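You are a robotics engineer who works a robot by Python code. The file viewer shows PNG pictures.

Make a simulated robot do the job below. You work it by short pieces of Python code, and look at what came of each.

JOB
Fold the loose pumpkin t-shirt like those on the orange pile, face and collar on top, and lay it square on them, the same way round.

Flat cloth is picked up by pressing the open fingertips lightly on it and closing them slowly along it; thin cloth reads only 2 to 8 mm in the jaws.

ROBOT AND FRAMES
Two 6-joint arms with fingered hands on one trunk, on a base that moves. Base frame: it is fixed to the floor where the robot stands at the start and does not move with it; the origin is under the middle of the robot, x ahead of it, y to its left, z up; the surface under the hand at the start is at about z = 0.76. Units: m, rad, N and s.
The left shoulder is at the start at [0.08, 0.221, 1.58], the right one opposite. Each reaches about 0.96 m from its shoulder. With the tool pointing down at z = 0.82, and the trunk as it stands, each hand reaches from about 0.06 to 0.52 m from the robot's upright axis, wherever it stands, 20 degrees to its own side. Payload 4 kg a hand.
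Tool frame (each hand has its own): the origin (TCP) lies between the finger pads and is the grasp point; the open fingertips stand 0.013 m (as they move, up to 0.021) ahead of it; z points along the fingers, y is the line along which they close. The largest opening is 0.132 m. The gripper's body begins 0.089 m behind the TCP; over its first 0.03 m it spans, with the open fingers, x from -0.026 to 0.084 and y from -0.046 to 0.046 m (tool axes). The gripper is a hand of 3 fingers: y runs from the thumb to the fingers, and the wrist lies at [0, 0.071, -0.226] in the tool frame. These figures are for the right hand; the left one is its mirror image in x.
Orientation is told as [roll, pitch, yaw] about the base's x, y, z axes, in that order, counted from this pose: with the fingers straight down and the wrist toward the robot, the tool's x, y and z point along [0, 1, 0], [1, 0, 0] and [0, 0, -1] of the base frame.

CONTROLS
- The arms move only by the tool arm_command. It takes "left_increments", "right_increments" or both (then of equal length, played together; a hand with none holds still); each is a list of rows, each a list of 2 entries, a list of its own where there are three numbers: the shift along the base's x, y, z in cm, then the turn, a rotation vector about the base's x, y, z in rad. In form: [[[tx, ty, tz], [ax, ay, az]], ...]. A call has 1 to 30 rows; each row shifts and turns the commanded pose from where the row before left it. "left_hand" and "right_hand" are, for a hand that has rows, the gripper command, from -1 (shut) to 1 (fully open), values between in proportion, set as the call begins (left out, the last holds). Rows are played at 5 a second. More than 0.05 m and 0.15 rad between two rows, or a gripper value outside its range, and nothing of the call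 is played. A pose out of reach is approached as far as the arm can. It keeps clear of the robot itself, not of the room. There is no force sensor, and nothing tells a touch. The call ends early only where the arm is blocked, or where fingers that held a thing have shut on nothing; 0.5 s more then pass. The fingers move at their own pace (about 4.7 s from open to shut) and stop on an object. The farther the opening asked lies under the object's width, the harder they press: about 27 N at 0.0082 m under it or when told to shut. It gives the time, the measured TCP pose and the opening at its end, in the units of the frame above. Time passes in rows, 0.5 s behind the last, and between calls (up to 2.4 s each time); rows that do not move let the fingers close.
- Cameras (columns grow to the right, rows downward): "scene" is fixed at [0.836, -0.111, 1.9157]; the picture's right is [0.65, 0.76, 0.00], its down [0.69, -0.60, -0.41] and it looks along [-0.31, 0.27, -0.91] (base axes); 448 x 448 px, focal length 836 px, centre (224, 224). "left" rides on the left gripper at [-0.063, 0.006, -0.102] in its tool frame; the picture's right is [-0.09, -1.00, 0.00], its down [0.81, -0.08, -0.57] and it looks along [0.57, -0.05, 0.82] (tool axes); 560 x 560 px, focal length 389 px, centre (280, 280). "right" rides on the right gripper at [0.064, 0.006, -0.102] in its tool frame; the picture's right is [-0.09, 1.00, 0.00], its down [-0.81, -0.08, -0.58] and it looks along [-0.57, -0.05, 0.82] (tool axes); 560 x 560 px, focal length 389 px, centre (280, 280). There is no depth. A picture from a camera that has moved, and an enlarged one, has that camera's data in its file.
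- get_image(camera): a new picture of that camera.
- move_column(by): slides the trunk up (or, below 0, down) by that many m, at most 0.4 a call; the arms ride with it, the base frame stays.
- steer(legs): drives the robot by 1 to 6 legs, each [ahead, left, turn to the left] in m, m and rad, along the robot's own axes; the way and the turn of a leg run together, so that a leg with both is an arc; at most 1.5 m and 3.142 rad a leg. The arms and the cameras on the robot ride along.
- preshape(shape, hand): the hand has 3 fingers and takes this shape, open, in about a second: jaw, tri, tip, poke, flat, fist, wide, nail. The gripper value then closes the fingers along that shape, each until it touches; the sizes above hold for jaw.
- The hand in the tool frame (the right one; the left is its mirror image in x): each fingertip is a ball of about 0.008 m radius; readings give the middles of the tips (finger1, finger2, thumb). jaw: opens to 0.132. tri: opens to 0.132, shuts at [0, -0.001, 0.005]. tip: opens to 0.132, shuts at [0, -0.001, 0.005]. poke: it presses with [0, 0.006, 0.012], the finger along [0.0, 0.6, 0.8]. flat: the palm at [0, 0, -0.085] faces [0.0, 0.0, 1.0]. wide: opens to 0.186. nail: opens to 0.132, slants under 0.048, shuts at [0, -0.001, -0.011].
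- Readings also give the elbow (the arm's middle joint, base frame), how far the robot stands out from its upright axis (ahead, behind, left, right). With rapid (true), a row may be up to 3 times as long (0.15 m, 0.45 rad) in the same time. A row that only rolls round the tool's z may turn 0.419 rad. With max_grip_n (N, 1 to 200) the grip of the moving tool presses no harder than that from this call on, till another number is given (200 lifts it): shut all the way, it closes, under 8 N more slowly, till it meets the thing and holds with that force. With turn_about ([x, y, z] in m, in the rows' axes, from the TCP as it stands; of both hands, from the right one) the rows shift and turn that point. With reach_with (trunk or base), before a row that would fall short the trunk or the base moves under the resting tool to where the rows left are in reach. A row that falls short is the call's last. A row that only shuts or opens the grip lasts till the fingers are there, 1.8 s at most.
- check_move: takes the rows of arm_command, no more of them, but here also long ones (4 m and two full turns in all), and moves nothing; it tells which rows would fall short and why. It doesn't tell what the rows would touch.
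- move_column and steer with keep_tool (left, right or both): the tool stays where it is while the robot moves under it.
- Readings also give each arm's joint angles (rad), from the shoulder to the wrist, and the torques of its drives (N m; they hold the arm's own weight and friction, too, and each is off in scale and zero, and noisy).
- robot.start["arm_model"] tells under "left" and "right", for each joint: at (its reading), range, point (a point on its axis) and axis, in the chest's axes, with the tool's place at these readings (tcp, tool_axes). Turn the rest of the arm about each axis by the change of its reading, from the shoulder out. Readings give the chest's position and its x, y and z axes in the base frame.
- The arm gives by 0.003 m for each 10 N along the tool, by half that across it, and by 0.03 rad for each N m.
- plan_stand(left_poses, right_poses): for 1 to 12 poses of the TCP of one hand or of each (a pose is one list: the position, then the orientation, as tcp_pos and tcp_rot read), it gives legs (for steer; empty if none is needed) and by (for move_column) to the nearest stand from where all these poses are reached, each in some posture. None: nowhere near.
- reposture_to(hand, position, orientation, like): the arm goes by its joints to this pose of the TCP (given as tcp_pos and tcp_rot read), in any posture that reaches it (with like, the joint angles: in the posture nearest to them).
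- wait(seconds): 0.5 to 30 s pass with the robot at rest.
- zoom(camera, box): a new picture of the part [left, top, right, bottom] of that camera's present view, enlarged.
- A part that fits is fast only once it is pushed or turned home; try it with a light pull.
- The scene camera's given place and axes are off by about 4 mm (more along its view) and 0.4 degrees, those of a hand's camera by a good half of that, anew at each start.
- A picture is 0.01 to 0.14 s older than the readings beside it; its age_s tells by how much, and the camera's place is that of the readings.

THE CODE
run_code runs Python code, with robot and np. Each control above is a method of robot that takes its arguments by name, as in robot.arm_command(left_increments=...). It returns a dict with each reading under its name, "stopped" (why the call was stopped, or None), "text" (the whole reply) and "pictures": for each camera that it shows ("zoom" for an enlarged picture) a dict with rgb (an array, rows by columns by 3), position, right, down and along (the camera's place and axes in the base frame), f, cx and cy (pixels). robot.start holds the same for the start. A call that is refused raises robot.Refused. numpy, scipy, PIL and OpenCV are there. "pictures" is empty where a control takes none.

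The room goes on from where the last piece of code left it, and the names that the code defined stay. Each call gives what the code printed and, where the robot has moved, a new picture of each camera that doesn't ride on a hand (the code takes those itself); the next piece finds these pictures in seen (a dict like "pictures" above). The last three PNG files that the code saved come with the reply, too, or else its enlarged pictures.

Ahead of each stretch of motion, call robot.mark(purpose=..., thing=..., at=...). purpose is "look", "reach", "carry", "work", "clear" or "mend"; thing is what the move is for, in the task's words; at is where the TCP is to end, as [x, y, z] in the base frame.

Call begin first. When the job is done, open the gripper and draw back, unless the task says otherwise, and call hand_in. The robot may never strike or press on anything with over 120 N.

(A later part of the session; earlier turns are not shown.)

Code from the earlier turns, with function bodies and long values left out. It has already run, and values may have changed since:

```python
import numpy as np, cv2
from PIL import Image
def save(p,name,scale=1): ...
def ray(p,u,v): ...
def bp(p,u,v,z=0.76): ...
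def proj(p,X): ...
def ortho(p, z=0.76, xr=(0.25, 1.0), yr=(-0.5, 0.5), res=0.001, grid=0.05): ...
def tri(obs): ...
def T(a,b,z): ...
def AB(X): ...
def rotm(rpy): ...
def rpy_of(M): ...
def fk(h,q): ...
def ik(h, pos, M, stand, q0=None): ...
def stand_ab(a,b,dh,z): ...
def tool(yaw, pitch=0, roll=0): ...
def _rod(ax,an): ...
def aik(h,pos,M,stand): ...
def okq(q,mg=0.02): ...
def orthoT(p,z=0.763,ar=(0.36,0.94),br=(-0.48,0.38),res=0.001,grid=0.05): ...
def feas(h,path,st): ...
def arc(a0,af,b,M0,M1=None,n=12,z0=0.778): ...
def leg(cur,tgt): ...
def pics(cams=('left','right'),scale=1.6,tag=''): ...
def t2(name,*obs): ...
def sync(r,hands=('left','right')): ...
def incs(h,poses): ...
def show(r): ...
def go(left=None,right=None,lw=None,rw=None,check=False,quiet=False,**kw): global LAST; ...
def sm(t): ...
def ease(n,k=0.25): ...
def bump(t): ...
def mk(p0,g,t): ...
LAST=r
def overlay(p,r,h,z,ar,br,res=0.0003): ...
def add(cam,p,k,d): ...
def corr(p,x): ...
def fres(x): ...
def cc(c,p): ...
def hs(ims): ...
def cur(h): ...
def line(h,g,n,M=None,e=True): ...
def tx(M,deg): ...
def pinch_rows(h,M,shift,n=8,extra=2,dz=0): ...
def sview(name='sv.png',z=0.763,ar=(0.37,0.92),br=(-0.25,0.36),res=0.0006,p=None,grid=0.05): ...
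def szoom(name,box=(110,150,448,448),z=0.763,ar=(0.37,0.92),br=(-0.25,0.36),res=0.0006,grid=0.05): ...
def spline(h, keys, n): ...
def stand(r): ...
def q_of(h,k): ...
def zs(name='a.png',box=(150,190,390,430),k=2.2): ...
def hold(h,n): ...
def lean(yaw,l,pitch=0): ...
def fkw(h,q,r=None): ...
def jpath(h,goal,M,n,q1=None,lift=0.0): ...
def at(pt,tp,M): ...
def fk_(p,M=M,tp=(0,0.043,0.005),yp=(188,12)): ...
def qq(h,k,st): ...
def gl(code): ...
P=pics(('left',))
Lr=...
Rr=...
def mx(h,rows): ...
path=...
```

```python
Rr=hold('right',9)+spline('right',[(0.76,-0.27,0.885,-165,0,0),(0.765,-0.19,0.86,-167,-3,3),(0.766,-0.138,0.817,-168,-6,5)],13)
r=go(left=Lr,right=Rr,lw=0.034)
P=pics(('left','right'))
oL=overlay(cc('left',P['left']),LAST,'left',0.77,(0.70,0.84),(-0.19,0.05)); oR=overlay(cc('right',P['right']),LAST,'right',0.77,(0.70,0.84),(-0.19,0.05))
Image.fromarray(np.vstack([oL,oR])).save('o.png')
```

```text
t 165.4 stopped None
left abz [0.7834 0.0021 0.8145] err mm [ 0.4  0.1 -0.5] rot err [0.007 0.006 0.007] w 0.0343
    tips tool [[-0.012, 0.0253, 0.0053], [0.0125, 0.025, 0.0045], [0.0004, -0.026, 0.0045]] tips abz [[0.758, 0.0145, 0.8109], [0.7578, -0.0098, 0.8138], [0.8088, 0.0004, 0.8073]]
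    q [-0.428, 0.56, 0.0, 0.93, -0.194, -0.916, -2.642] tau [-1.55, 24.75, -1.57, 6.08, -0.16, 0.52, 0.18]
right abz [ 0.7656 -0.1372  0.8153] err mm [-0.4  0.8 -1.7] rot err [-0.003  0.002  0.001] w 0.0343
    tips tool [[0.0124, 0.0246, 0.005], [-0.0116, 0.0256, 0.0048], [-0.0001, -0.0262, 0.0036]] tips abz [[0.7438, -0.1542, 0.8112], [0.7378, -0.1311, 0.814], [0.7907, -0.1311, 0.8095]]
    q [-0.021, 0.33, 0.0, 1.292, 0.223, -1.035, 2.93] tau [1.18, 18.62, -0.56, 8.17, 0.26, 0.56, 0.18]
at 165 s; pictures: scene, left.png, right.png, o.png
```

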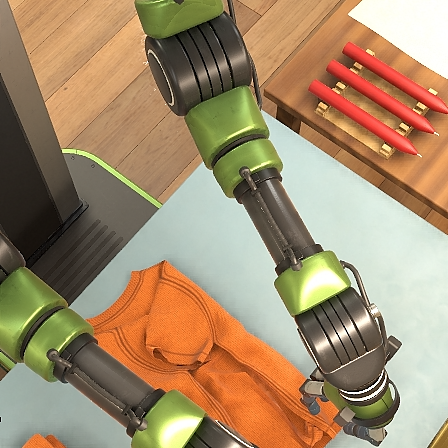

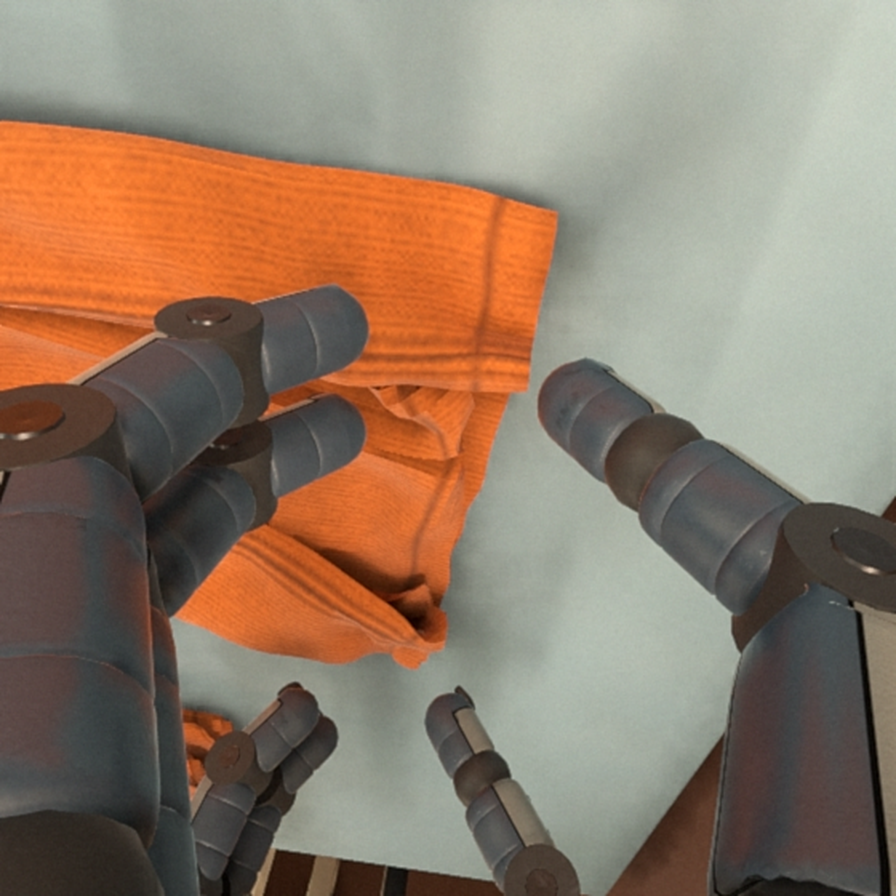

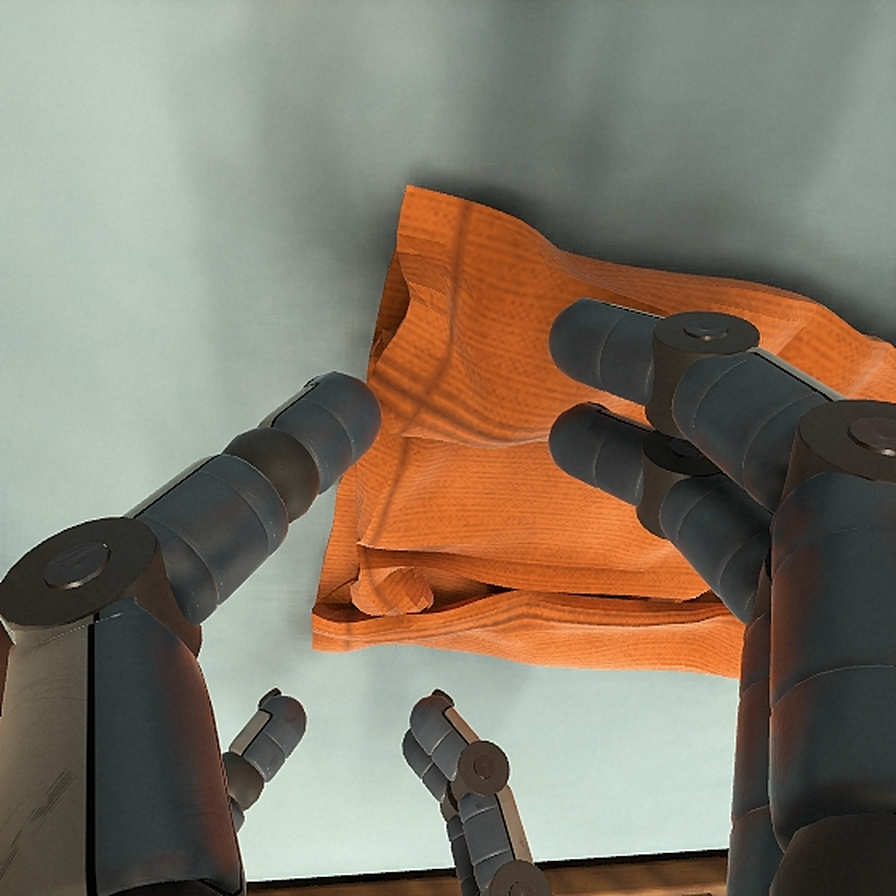

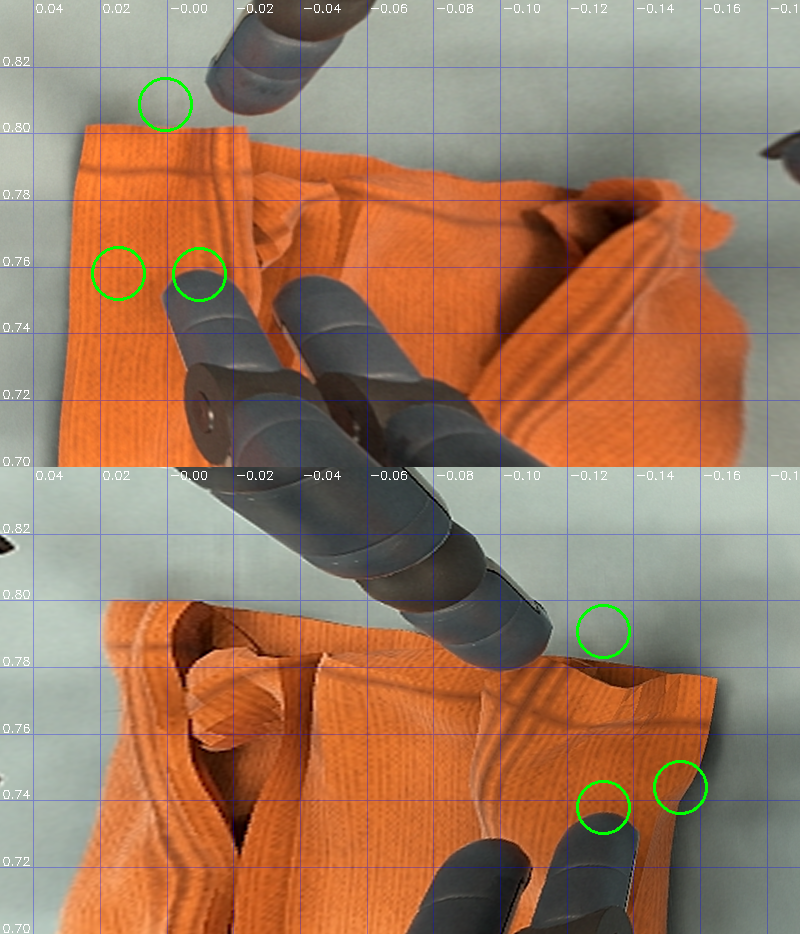

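```python
ML=tool(178,-7,-4); MR=tool(-168,-9,4)
r=go(left=line('left',(0.7865,-0.002,0.7755),6,ML),right=line('right',(0.768,-0.131,0.7766),6,MR))
P=pics(('left','right'),tag='0')
r=go(left=pinch_rows('left',ML,-0.016,6,3,-0.0008),right=pinch_rows('right',MR,-0.016,6,3,-0.0008),lw=0,rw=0)
P=pics(('left','right'))
```

```text
t 167.1 stopped None
left abz [ 0.7871 -0.0023  0.7776] err mm [ 0.6 -0.3  2.1] rot err [ 0.002 -0.006  0.009] w 0.0343
    tips tool [[-0.012, 0.0253, 0.0053], [0.0125, 0.025, 0.0045], [-0.0002, -0.0251, 0.0046]] tips abz [[0.7617, 0.0102, 0.7743], [0.7614, -0.0142, 0.7769], [0.8115, -0.0032, 0.7702]]
    q [-0.436, 0.651, 0.0, 0.66, -0.243, -0.756, -2.581] tau [-2.18, 22.14, -0.73, 4.48, 0.04, 0.33, 0.31]
right abz [ 0.7687 -0.1299  0.7781] err mm [0.7 1.1 1.5] rot err [ 0.002 -0.005 -0.003] w 0.0343
    tips tool [[0.0124, 0.0246, 0.005], [-0.0116, 0.0256, 0.0048], [-0.0001, -0.0246, 0.004]] tips abz [[0.7466, -0.1469, 0.7752], [0.7408, -0.1237, 0.7779], [0.7918, -0.1242, 0.7709]]
    q [-0.04, 0.391, 0.0, 1.094, 0.213, -0.944, 2.93] tau [0.46, 16.67, -0.55, 5.57, 0.57, 0.03, 0.37]
t 169.4 stopped None
left abz [ 0.7717 -0.0029  0.7771] err mm [ 1.2 -1.6  2.4] rot err [ 0.001 -0.002  0.007] w 0.0
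    tips tool [[-0.0117, 0.005, 0.0064], [0.0111, 0.0051, 0.0052], [0.0002, -0.0063, 0.0034]] tips abz [[0.7663, 0.0085, 0.7705], [0.7657, -0.0141, 0.7733], [0.7775, -0.0036, 0.773]]
    q [-0.447, 0.586, 0.0, 0.771, -0.234, -0.806, -2.587] tau [-1.29, 20.48, -0.5, 4.88, -0.41, 0.48, 0.08]
right abz [ 0.7529 -0.1334  0.7773] err mm [0.5 1.1 1.5] rot err [ 0.005 -0.002 -0.004] w 0.0
    tips tool [[0.012, 0.0016, 0.0052], [-0.0119, 0.0077, 0.0061], [-0.0001, -0.0079, 0.0041]] tips abz [[0.753, -0.145, 0.7711], [0.7421, -0.123, 0.7736], [0.7599, -0.1313, 0.7722]]
    q [-0.033, 0.346, 0.0, 1.161, 0.216, -0.97, 2.927] tau [1.01, 15.18, -0.35, 5.86, -0.08, 0.5, 0.05]
at 170 s; pictures: scene, right0.png, left.png, right.png
```

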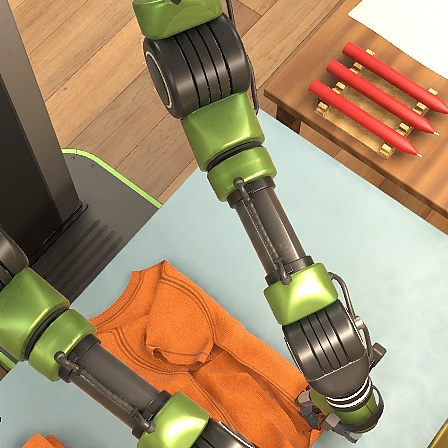

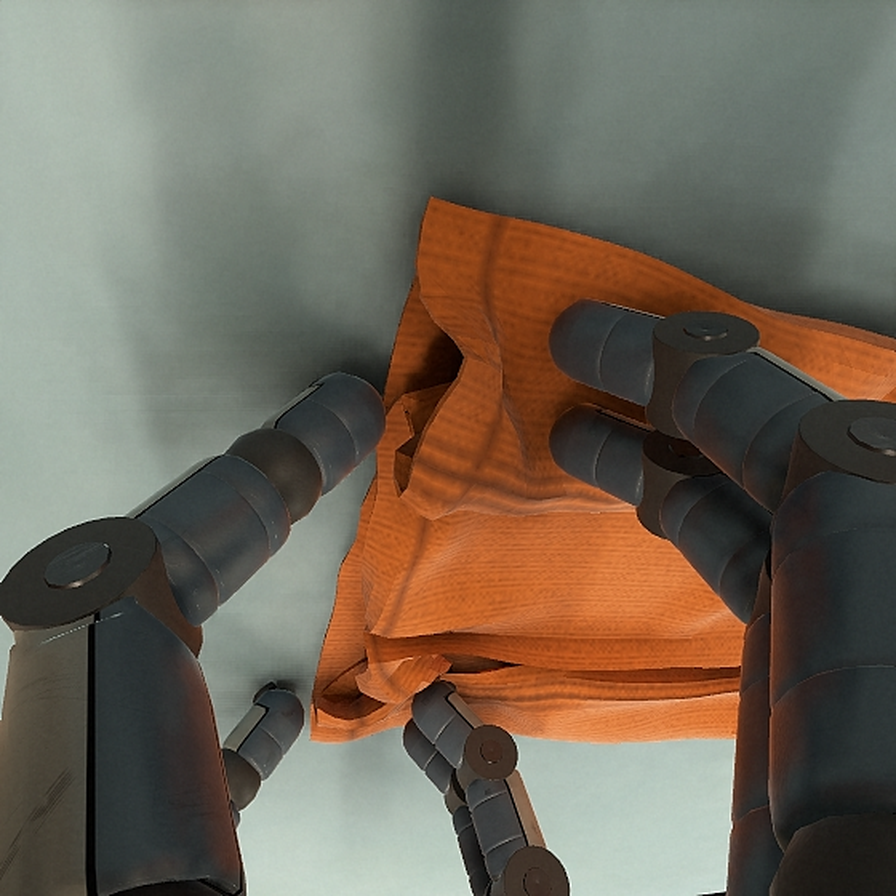

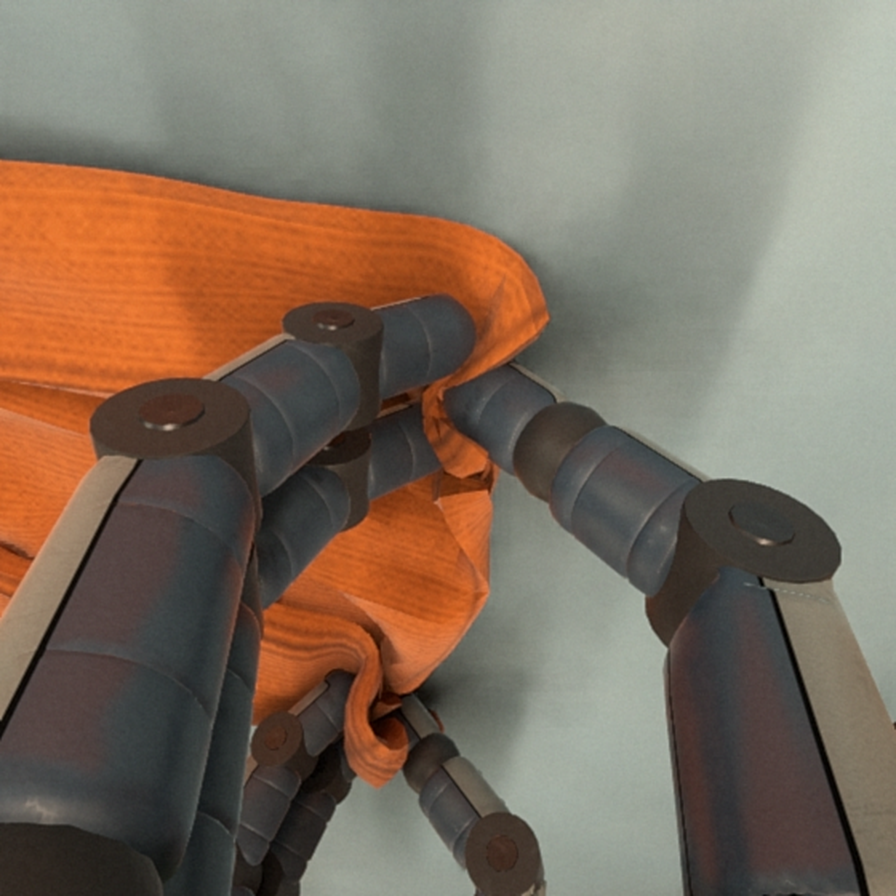

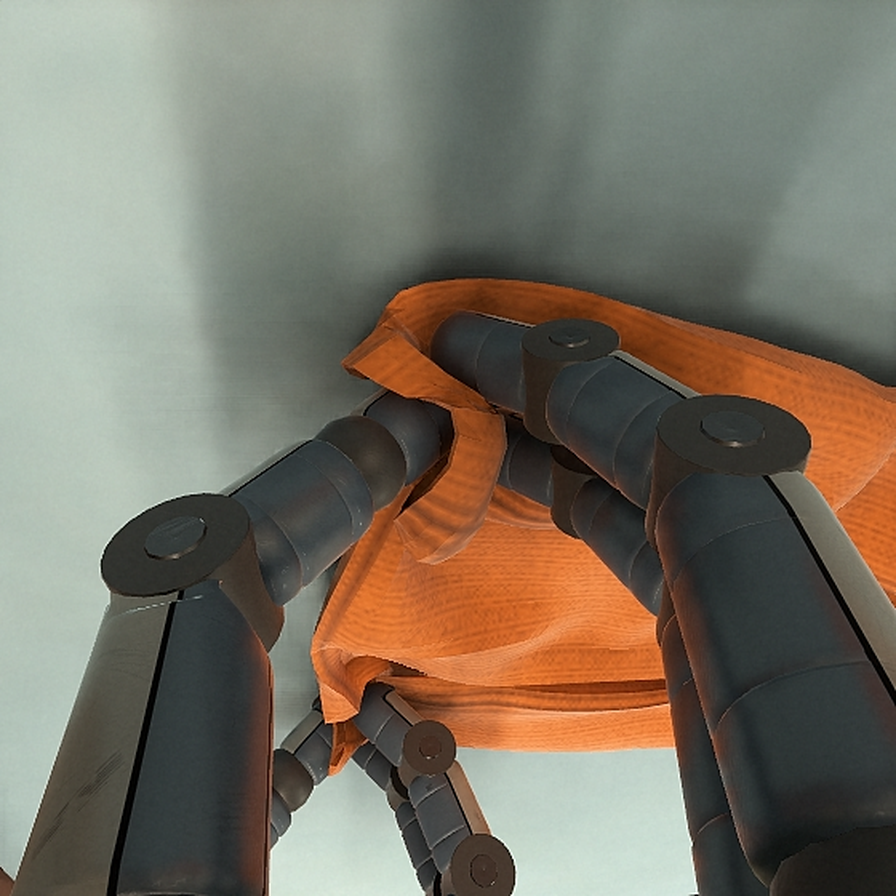

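```python
robot.mark(purpose='work',thing='fold the hem of the pumpkin t-shirt up to its shoulders',at=T(0.49,0.02,0.805).tolist())
Lr=spline('left',[(*cur('left'),178,-7,-4),(0.775,-0.002,0.790,179,-4,-4),(0.81,-0.003,0.80,180,0,-5)],8)
Rr=spline('right',[(*cur('right'),-168,-9,4),(0.759,-0.133,0.792,-167,-5,5),(0.80,-0.132,0.802,-166,0,7)],8)
c=go(left=Lr,right=Rr,check=True)
r=go(left=Lr,right=Rr)
P=pics(('left','right'))
sview(br=(-0.25,0.15))
```

```text
every row is in reach
left fingertips at the last pose, as now bent (base frame): [[0.791, 0.159, 0.793], [0.793, 0.135, 0.796], [0.804, 0.149, 0.796]]
right fingertips at the last pose, as now bent (base frame): [[0.813, 0.009, 0.794], [0.799, 0.029, 0.796], [0.817, 0.024, 0.797]]
t 171.8 stopped None
left abz [ 0.811  -0.0034  0.7993] err mm [ 1.  -0.4 -0.7] rot err [0.001 0.002 0.006] w 0.0
    tips tool [[-0.0127, 0.004, 0.0064], [0.0119, 0.0064, 0.0054], [0.0002, -0.0063, 0.0034]] tips abz [[0.8069, 0.0086, 0.7918], [0.8047, -0.0158, 0.795], [0.8173, -0.0039, 0.7959]]
    q [-0.438, 0.606, 0.0, 0.787, -0.326, -0.747, -2.499] tau [-1.77, 26.29, -0.76, 6.1, -0.36, 0.69, 0.25]
right abz [ 0.7998 -0.1309  0.8002] err mm [-0.2  1.1 -1.8] rot err [ 0.002 -0.001 -0.003] w 0.0
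    tips tool [[0.011, 0.0025, 0.0057], [-0.0119, 0.0077, 0.0061], [-0.0001, -0.0079, 0.0041]] tips abz [[0.8, -0.1414, 0.7932], [0.7895, -0.1205, 0.7953], [0.8075, -0.1284, 0.7964]]
    q [-0.012, 0.368, 0.0, 1.168, 0.321, -0.855, 2.831] tau [0.93, 19.98, -0.2, 9.05, 0.28, 0.62, 0.17]
at 172 s; pictures: scene, left.png, right.png, sv.png
```

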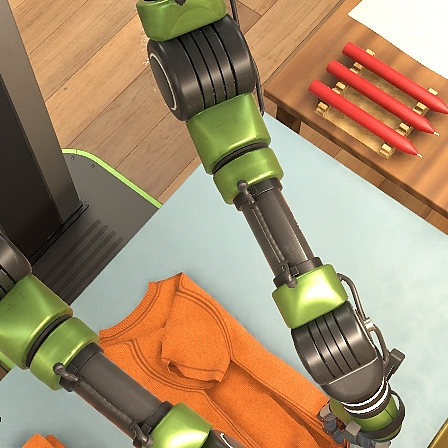

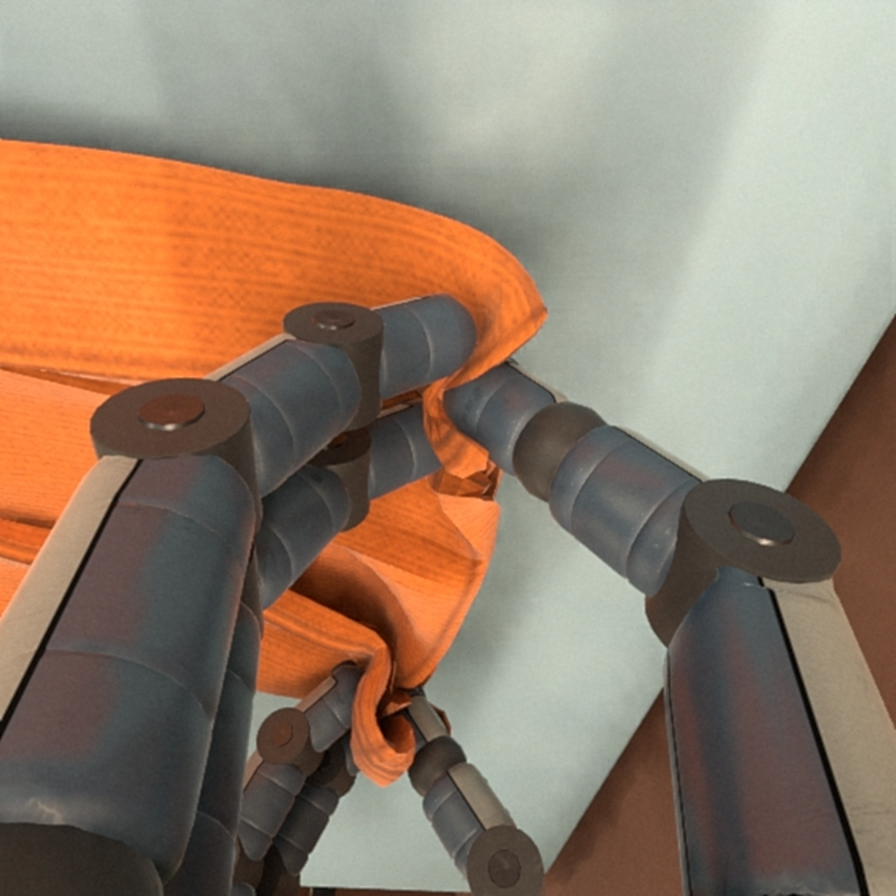

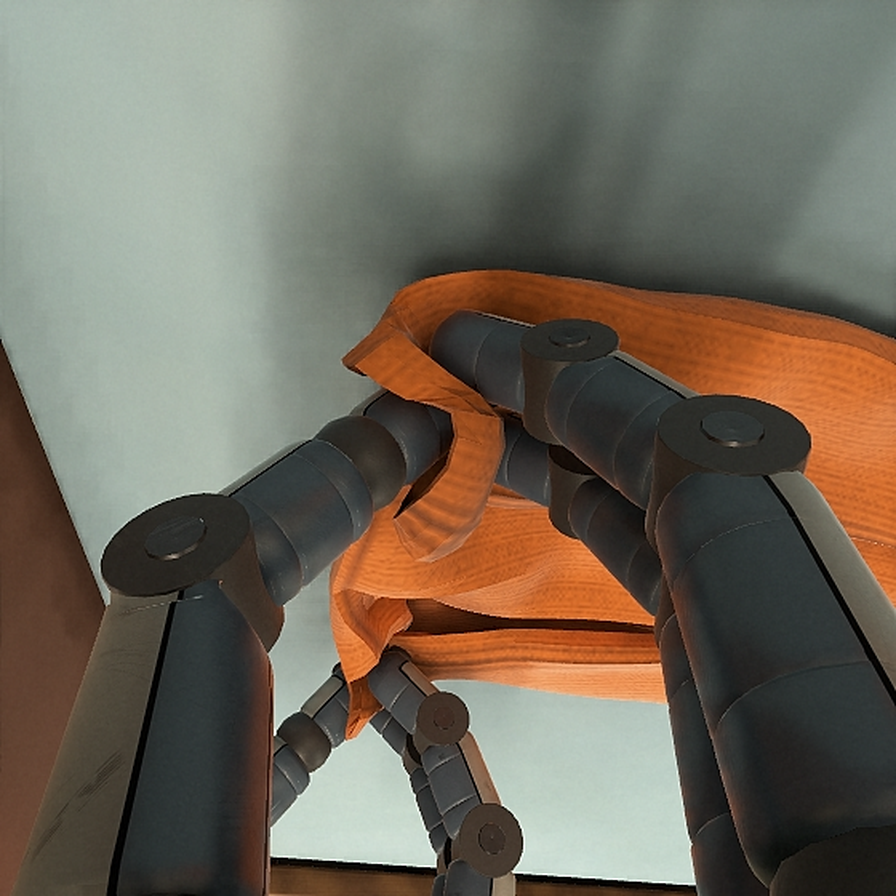

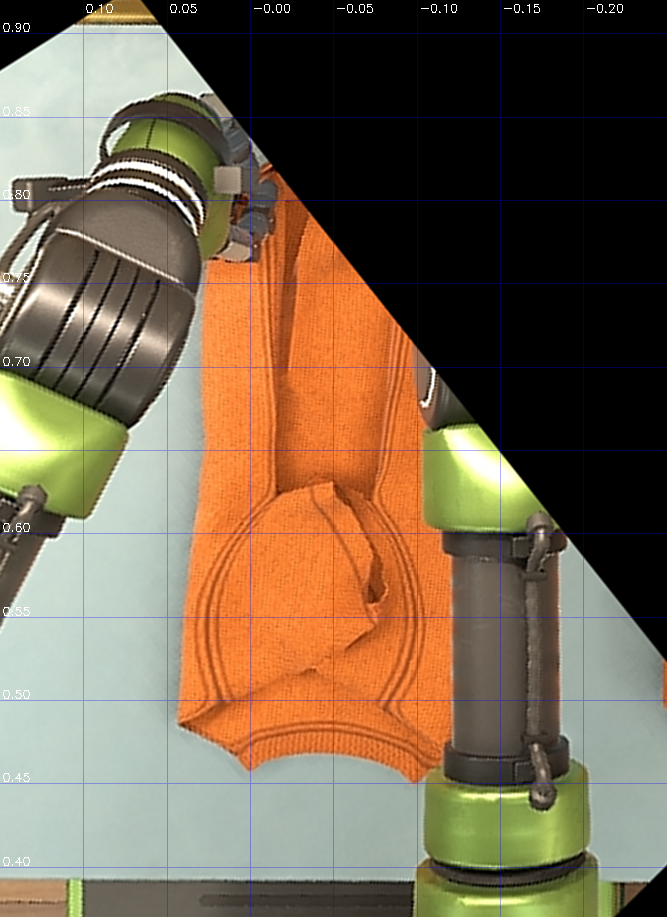

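```python
U=np.array([np.cos(np.radians(-5)),np.sin(np.radians(-5))]); V=np.array([-U[1],U[0]])
keys=[(0,0.80,0,0,0),(-0.028,0.855,2,0,1),(-0.08,0.897,5,0.3,3),(-0.15,0.91,9,0.6,5),(-0.215,0.885,13,0.9,5),(-0.255,0.845,16,1,5),(-0.275,0.815,18,1,5)]
def kk(h,keys,p0):
    out=[]
    for d,z,pt,nar,ro in keys:
        p=np.array(p0)+U*d+V*(-0.003 if h=='left' else 0.003)*nar
        out.append((p[0],p[1],z+(0.002 if h=='right' else 0),180 if h=='left' else -166,pt,-5 if h=='left' else 7+ro))
    return out
KL=kk('left',keys,(0.81,-0.003)); KR=kk('right',keys,(0.80,-0.132))
Lr=spline('left',KL,24); Rr=spline('right',KR,24)
print(mx('left',Lr),mx('right',Rr),np.round(KL[-1],3),np.round(KR[-1],3))
c=go(left=Lr,right=Rr,check=True)
if 'every row' in c['text']:
    r=go(left=Lr,right=Rr)
    P=pics(('left','right'))
    sview(br=(-0.25,0.15),ar=(0.37,0.75),res=0.0005)
```

```text
(np.float64(2.21), np.float64(0.022)) (np.float64(2.21), np.float64(0.025)) [  0.536   0.018   0.815 180.     18.     -5.   ] [   0.526   -0.105    0.817 -166.      18.      12.   ]
every row is in reach
left fingertips at the last pose, as now bent (base frame): [[0.52, 0.128, 0.807], [0.522, 0.105, 0.809], [0.531, 0.119, 0.813]]
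right fingertips at the last pose, as now bent (base frame): [[0.541, -0.014, 0.808], [0.527, 0.006, 0.809], [0.544, -0.001, 0.815]]
t 177.5 stopped None
left abz [0.5361 0.0182 0.8147] err mm [ 0.3  0.2 -0.3] rot err [0.002 0.006 0.003] w 0.0
    tips tool [[-0.0127, 0.004, 0.0064], [0.0119, 0.0064, 0.0054], [0.0002, -0.0063, 0.0034]] tips abz [[0.5342, 0.0303, 0.8063], [0.5317, 0.0057, 0.8086], [0.5431, 0.0179, 0.8134]]
    q [-0.89, -0.241, 0.0, 1.836, -0.855, -0.986, -1.941] tau [-1.71, 4.76, -0.69, 6.7, -0.66, 0.5, 0.23]
right abz [ 0.5254 -0.1035  0.8156] err mm [-0.9  1.5 -1.4] rot err [-0.001 -0.001 -0.003] w 0.0
    tips tool [[0.011, 0.0025, 0.0057], [-0.0119, 0.0077, 0.0061], [-0.0001, -0.0079, 0.0041]] tips abz [[0.5274, -0.1135, 0.808], [0.5175, -0.0922, 0.8088], [0.534, -0.1013, 0.8145]]
    q [-0.127, -0.548, 0.0, 2.028, 0.358, -0.454, 2.876] tau [1.51, -2.49, 0.03, 9.98, 0.16, 0.8, 0.23]
at 178 s; pictures: scene, left.png, right.png, sv.png
```

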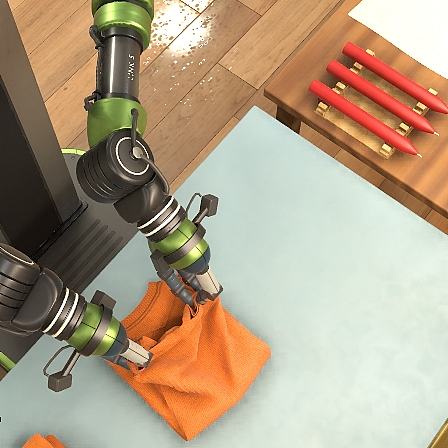

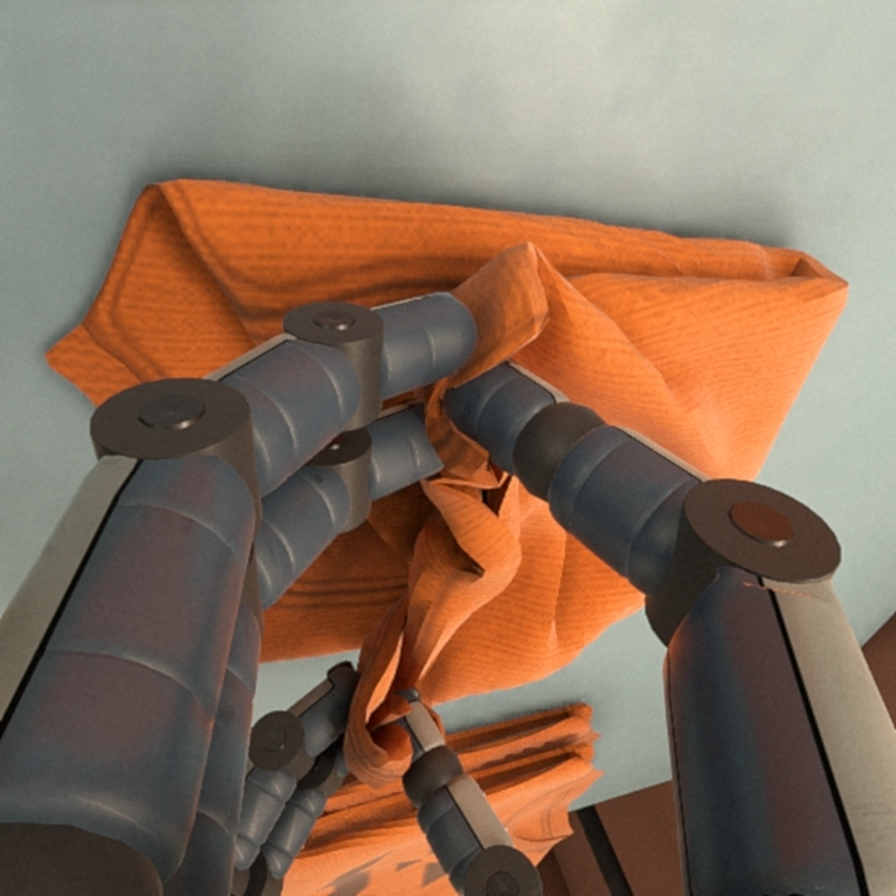

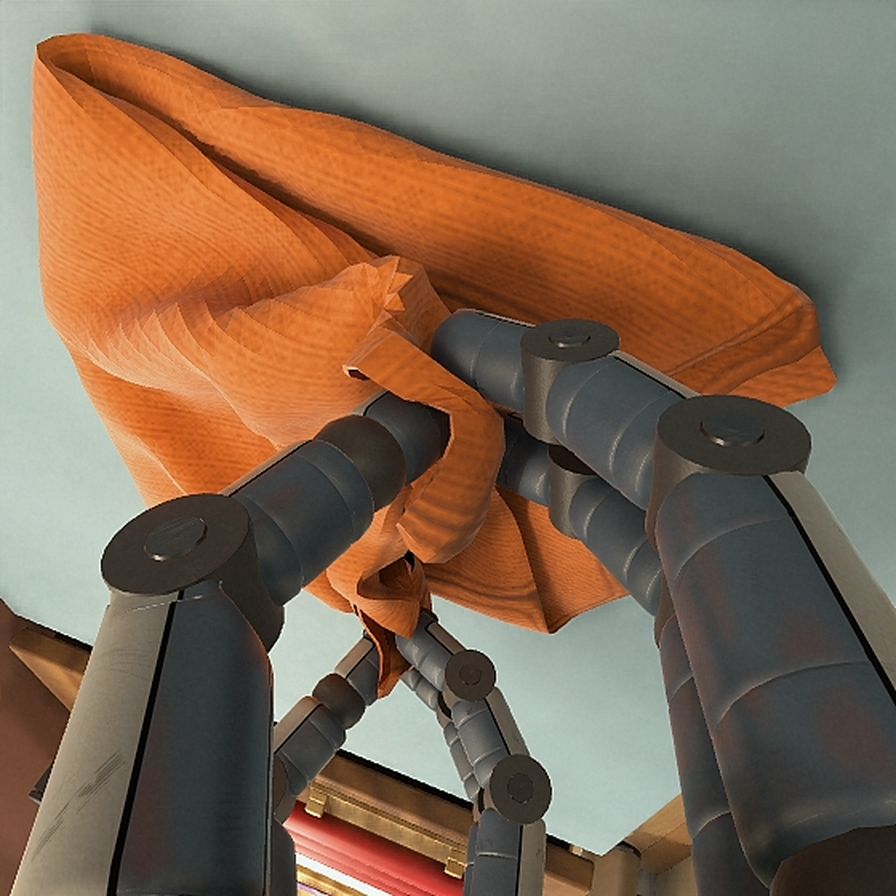

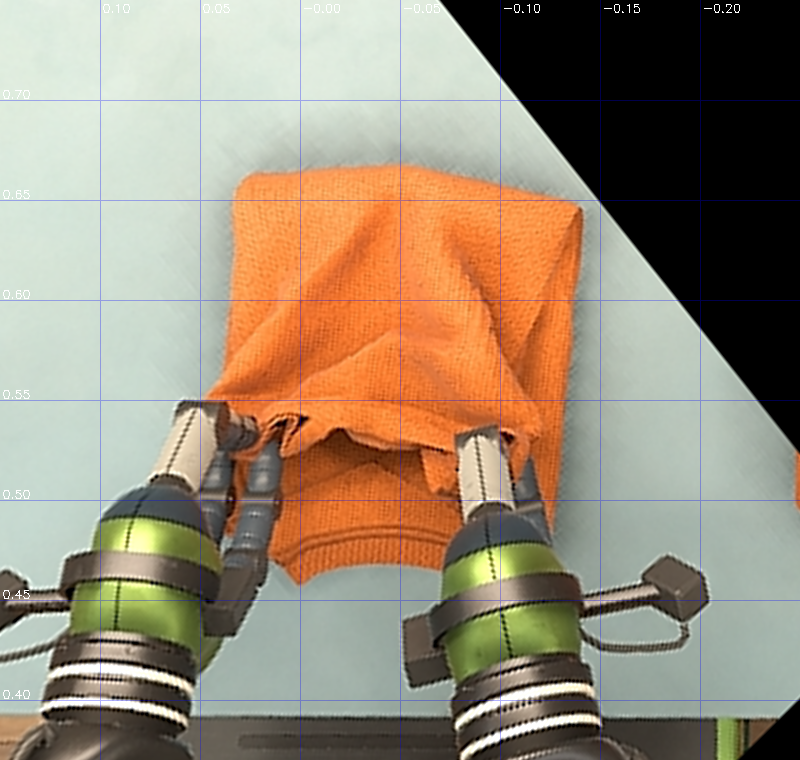

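```python
Lr=spline('left',[(0.536,0.018,0.815,180,18,-5),(0.522,0.019,0.808,180,26,-5),(0.511,0.020,0.80,180,34,-5)],7)
Rr=spline('right',[(0.526,-0.105,0.817,-166,18,12),(0.512,-0.108,0.81,-168,26,12),(0.501,-0.111,0.802,-170,34,12)],7)
for k in [(0.512,-0.108,0.81,-168,26,12),(0.501,-0.111,0.802,-170,34,12),(0.501,-0.111,0.802,-170,30,14),(0.501,-0.111,0.802,-170,34,18)]: print(q_of('right',k))
print(q_of('left',(0.511,0.020,0.80,180,34,-5)))
c=go(left=Lr,right=Rr,check=True)
```

```text
[-0.18 -0.63  0.    1.99  0.28 -0.18  2.97]
[-0.28 -0.68  0.    1.91 -2.25 -0.14 -0.75]
[-0.19 -0.67  0.    1.94  0.86 -0.01  2.44]
[-0.14 -0.68  0.    1.89  2.73 -0.14  0.62]
[-1.12 -0.32  0.    1.72 -1.35 -1.07 -1.43]
right hand would fall short: row 6 (row 6: joint 6 at its end (1 is at the shoulder); short by 0.005 m and 0.052 rad; another posture of the arm reaches the last pose; with reach_with the robot looks for a place from which the rows are in reach)
left fingertips at the last pose, as now bent (base frame): [[0.497, 0.126, 0.791], [0.499, 0.102, 0.793], [0.507, 0.117, 0.8]]
right fingertips at the last pose, as now bent (base frame): [[0.518, -0.025, 0.793], [0.506, -0.003, 0.793], [0.521, -0.012, 0.802]]
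at 178 s; pictures: scene
```

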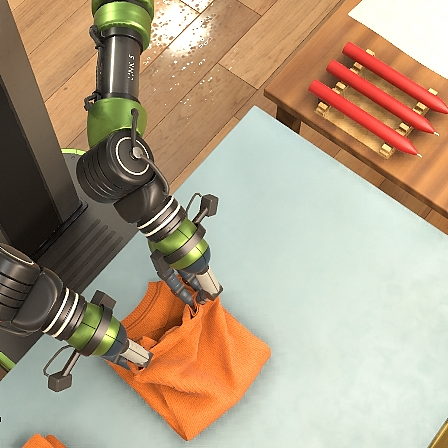

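```python
Rr=spline('right',[(0.526,-0.105,0.817,-166,18,12),(0.512,-0.108,0.81,-166,22,12),(0.501,-0.111,0.802,-166,26,12)],7)
c=go(left=Lr,right=Rr,check=True)
if 'every row' in c['text']:
    r=go(left=Lr,right=Rr)
    P=pics(('left','right'))
    sview(br=(-0.25,0.15),ar=(0.37,0.75),res=0.0005)
```

```text
every row is in reach
left fingertips at the last pose, as now bent (base frame): [[0.497, 0.126, 0.791], [0.499, 0.102, 0.793], [0.507, 0.117, 0.8]]
right fingertips at the last pose, as now bent (base frame): [[0.518, -0.025, 0.793], [0.504, -0.005, 0.793], [0.521, -0.011, 0.801]]
t 180.1 stopped None
left abz [0.511  0.0202 0.8   ] err mm [0.  0.2 0. ] rot err [-0.003  0.003  0.002] w 0.0
    tips tool [[-0.0127, 0.004, 0.0064], [0.0119, 0.0064, 0.0054], [0.0002, -0.0063, 0.0034]] tips abz [[0.5113, 0.0322, 0.7913], [0.5088, 0.0077, 0.7931], [0.5182, 0.0201, 0.8007]]
    q [-1.121, -0.312, 0.0, 1.717, -1.34, -1.07, -1.438] tau [-0.98, 3.93, -0.79, 5.42, -0.95, 0.21, 0.19]
right abz [ 0.5002 -0.1097  0.8012] err mm [-0.8  1.3 -0.8] rot err [ 0.001  0.002 -0.004] w 0.0
    tips tool [[0.011, 0.0025, 0.0057], [-0.0119, 0.0077, 0.0061], [-0.0001, -0.0079, 0.0041]] tips abz [[0.5029, -0.1197, 0.7939], [0.4936, -0.0981, 0.7934], [0.5089, -0.1077, 0.8013]]
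    q [-0.162, -0.653, 0.0, 1.97, 0.572, -0.159, 2.648] tau [1.87, -4.07, -0.57, 7.95, 0.16, 0.71, 0.13]
at 183 s; pictures: scene, left.png, right.png, sv.png
```

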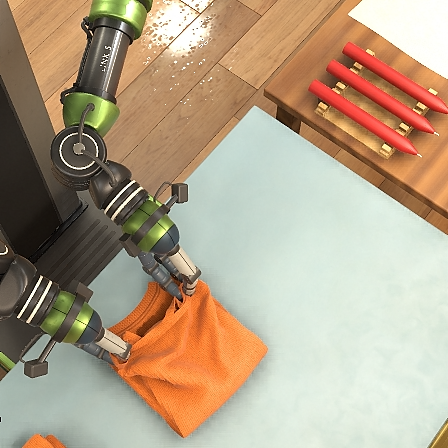

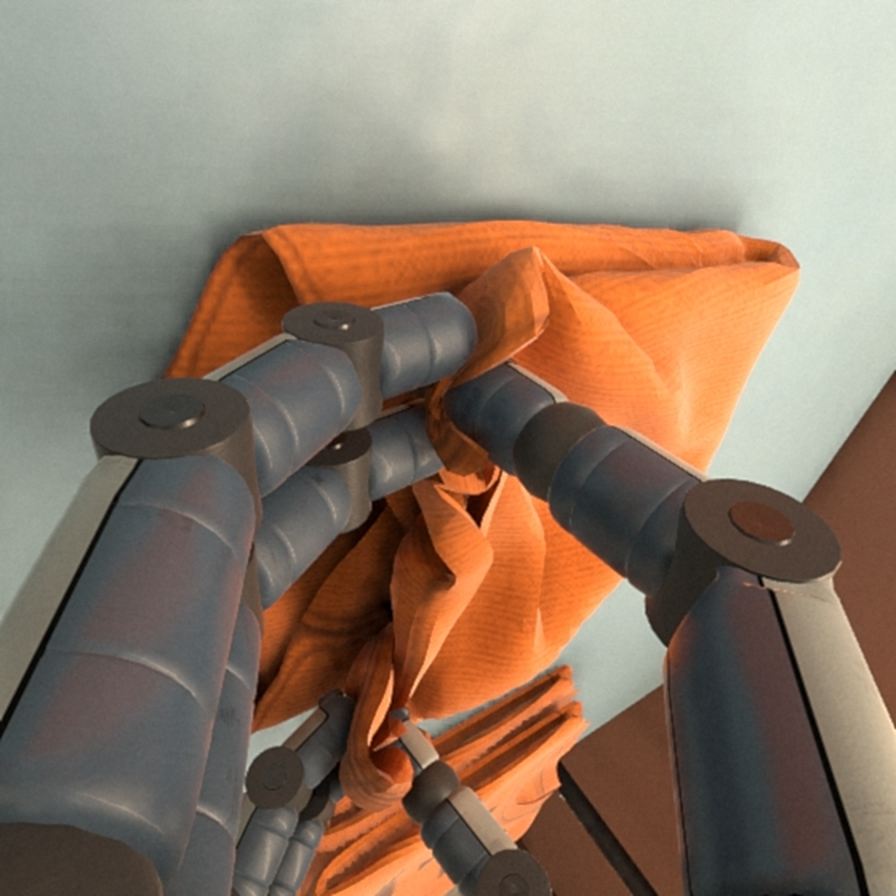

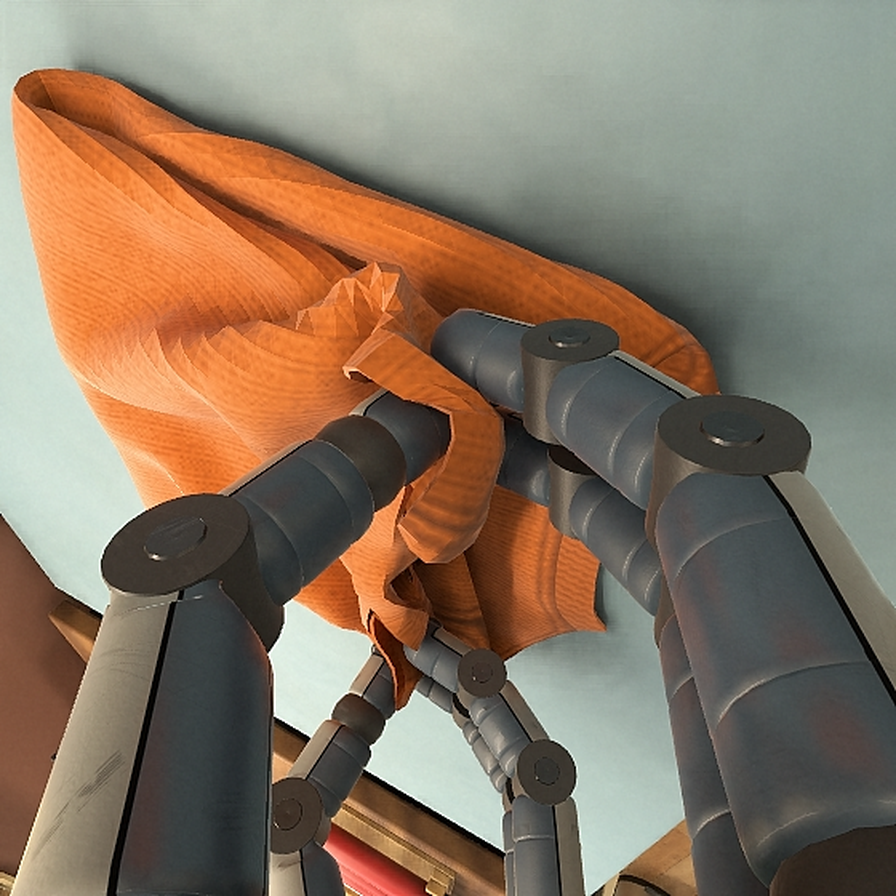

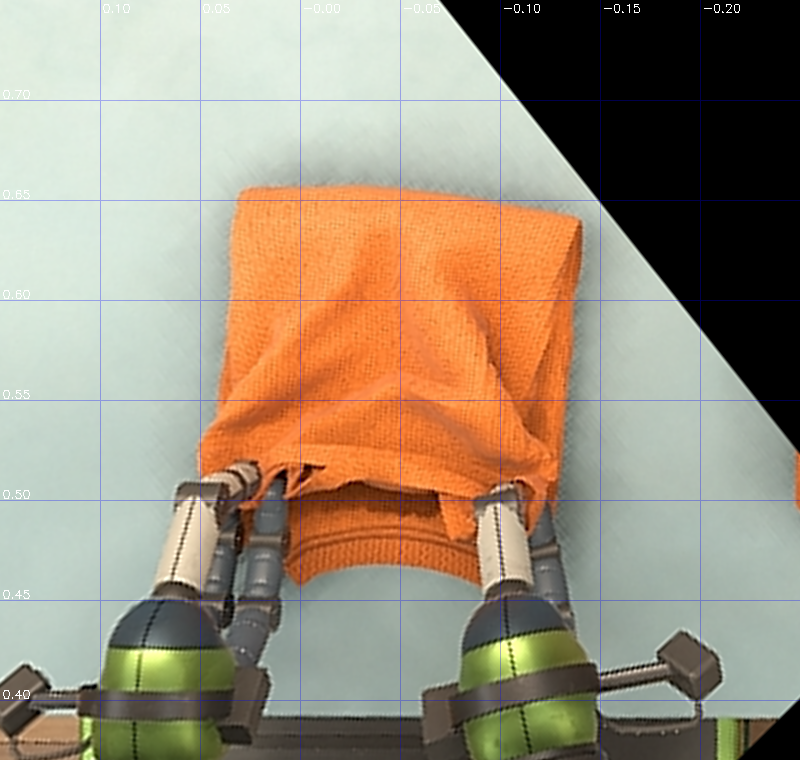

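```python
robot.mark(purpose='clear',thing='hem of the pumpkin t-shirt',at=T(0.47,0.02,0.85).tolist())
Lr=[(T(0.511-0.002*t,0.02,0.80+0.004*t),tool(180,34,-5)) for t in [0,0,0.2,0.5,0.8,1,1]]
Rr=[(T(0.501-0.002*t,-0.111,0.802+0.003*t),tool(-166,26,12)) for t in [0,0,0.2,0.5,0.8,1,1]]
r=go(left=Lr,right=Rr,lw=0.016,rw=0.016)
P=pics(('left','right'))
zs('a.png',(90,260,290,448),1.6)
```

```text
t 185.6 stopped None
left abz [0.5091 0.0203 0.8034] err mm [ 0.1  0.3 -0.6] rot err [-0.003  0.005  0.002] w 0.0172
    tips tool [[-0.0122, 0.0181, 0.0056], [0.0118, 0.0154, 0.0062], [0.0002, -0.0184, 0.0043]] tips abz [[0.4972, 0.0311, 0.7877], [0.4998, 0.0073, 0.7908], [0.5268, 0.0207, 0.81]]
    q [-1.126, -0.318, 0.0, 1.731, -1.335, -1.079, -1.447] tau [-0.77, 3.06, 0.39, 6.89, -1.09, 0.12, 0.23]
right abz [ 0.498  -0.1098  0.8035] err mm [-1.   1.2 -1.5] rot err [ 0.001  0.002 -0.005] w 0.0161
    tips tool [[0.0113, 0.0158, 0.0048], [-0.0122, 0.0163, 0.0045], [0.0003, -0.0173, 0.0044]] tips abz [[0.4886, -0.1222, 0.7908], [0.4831, -0.0995, 0.7932], [0.5151, -0.1068, 0.8076]]
    q [-0.164, -0.66, 0.0, 1.981, 0.564, -0.161, 2.656] tau [0.81, -4.82, -0.44, 8.24, 0.17, 0.85, 0.27]
at 186 s; pictures: scene, left.png, right.png, a.png
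```

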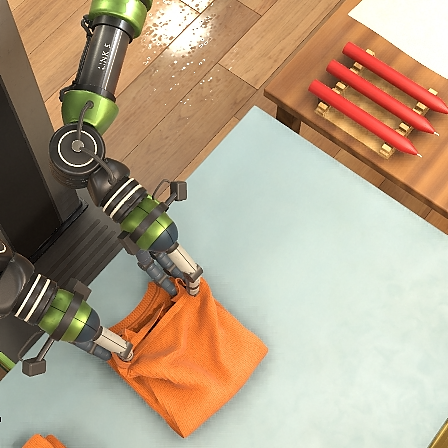

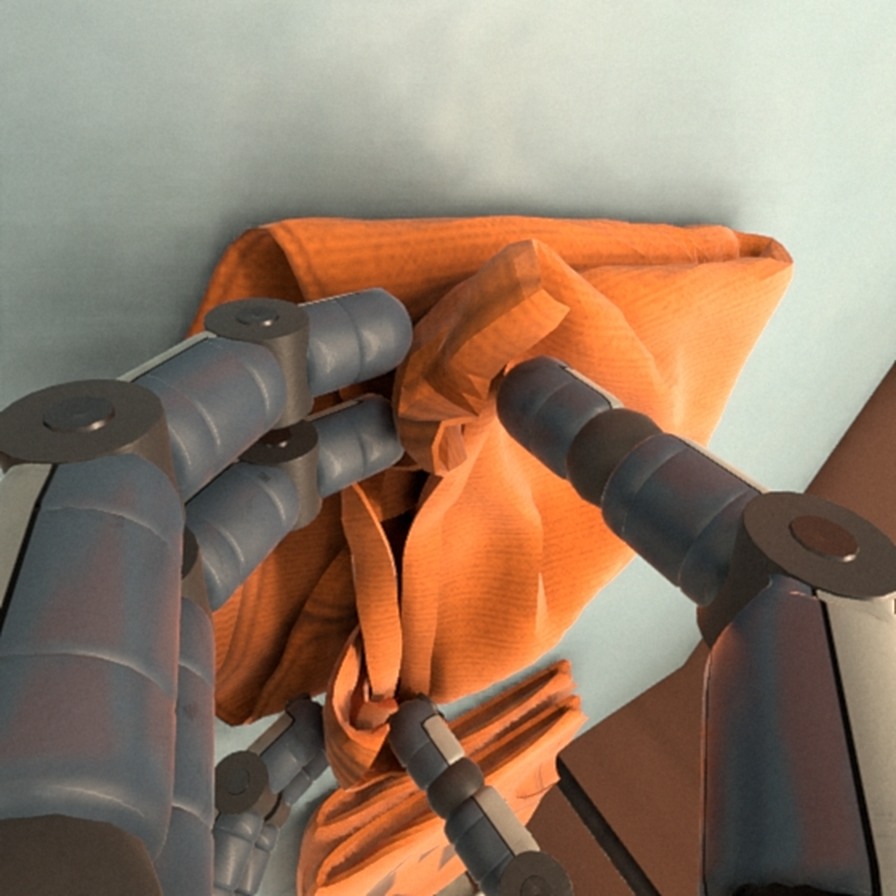

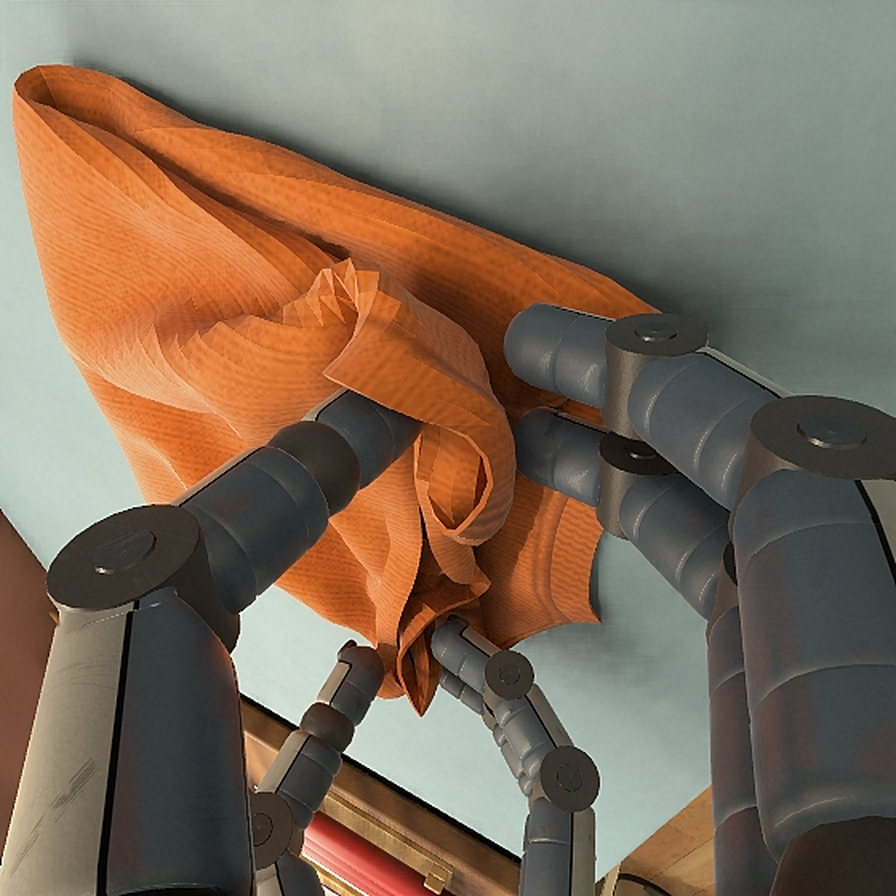

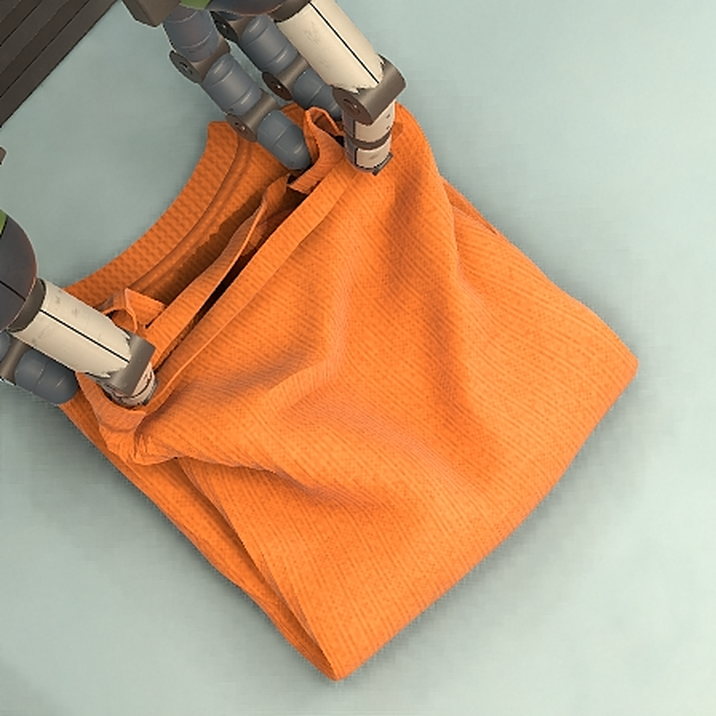

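```python
th=(0,-0.018,0.0043)
def thumbkeys(pts,yaw,roll,dz=0):
    return [(*(at((a,b,z),th,tool(yaw,pt,ro))+np.array([0,0,dz])),yaw,pt,ro) for (a,b,z,pt),ro in zip(pts,roll)]
KL=[(*cur('left'),180,34,-5)]+thumbkeys([(0.513,0.021,0.802,22),(0.499,0.022,0.794,12),(0.482,0.023,0.791,6),(0.468,0.023,0.797,4),(0.466,0.023,0.825,2)],180,[-5]*5)
KR=[(*cur('right'),-166,26,12)]+thumbkeys([(0.503,-0.108,0.801,18),(0.49,-0.109,0.794,11),(0.473,-0.109,0.791,6),(0.459,-0.109,0.797,4),(0.457,-0.109,0.825,2)],-166,[12,12,12,12,12],0.0015)
Lr=spline('left',KL,14); Rr=spline('right',KR,14)
print(mx('left',Lr),mx('right',Rr)); print([q_of('right',k) for k in KR]); print([q_of('left',k) for k in KL])
c=go(left=Lr,right=Rr,check=True)
```

```text
(np.float64(1.04), np.float64(0.082)) (np.float64(1.04), np.float64(0.056))
[array([-0.16, -0.66,  0.  ,  1.98,  0.61, -0.17,  2.61]), array([-0.11, -0.65,  0.  ,  2.02,  0.5 , -0.37,  2.72]), array([-0.07, -0.63,  0.  ,  2.05,  0.47, -0.55,  2.75]), array([-0.05, -0.63,  0.  ,  2.07,  0.44, -0.66,  2.78]), array([-0.05, -0.65,  0.  ,  2.11,  0.43, -0.71,  2.8 ]), array([-0.04, -0.65,  0.  ,  2.2 ,  0.39, -0.83,  2.86])]
[array([-1.13, -0.32,  0.  ,  1.73, -1.34, -1.08, -1.44]), array([-1.05, -0.33,  0.  ,  1.82, -1.04, -1.04, -1.69]), array([-0.98, -0.31,  0.  ,  1.87, -0.8 , -1.06, -1.89]), array([-0.96, -0.31,  0.  ,  1.9 , -0.67, -1.1 , -1.99]), array([-0.98, -0.33,  0.  ,  1.93, -0.64, -1.15, -2.  ]), array([-0.96, -0.32,  0.  ,  2.02, -0.57, -1.23, -2.09])]
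every row is in reach
left fingertips at the last pose, as now bent (base frame): [[0.418, 0.115, 0.822], [0.423, 0.092, 0.823], [0.454, 0.11, 0.825]]
right fingertips at the last pose, as now bent (base frame): [[0.443, -0.045, 0.819], [0.433, -0.024, 0.824], [0.468, -0.022, 0.826]]
at 186 s; pictures: scene
```

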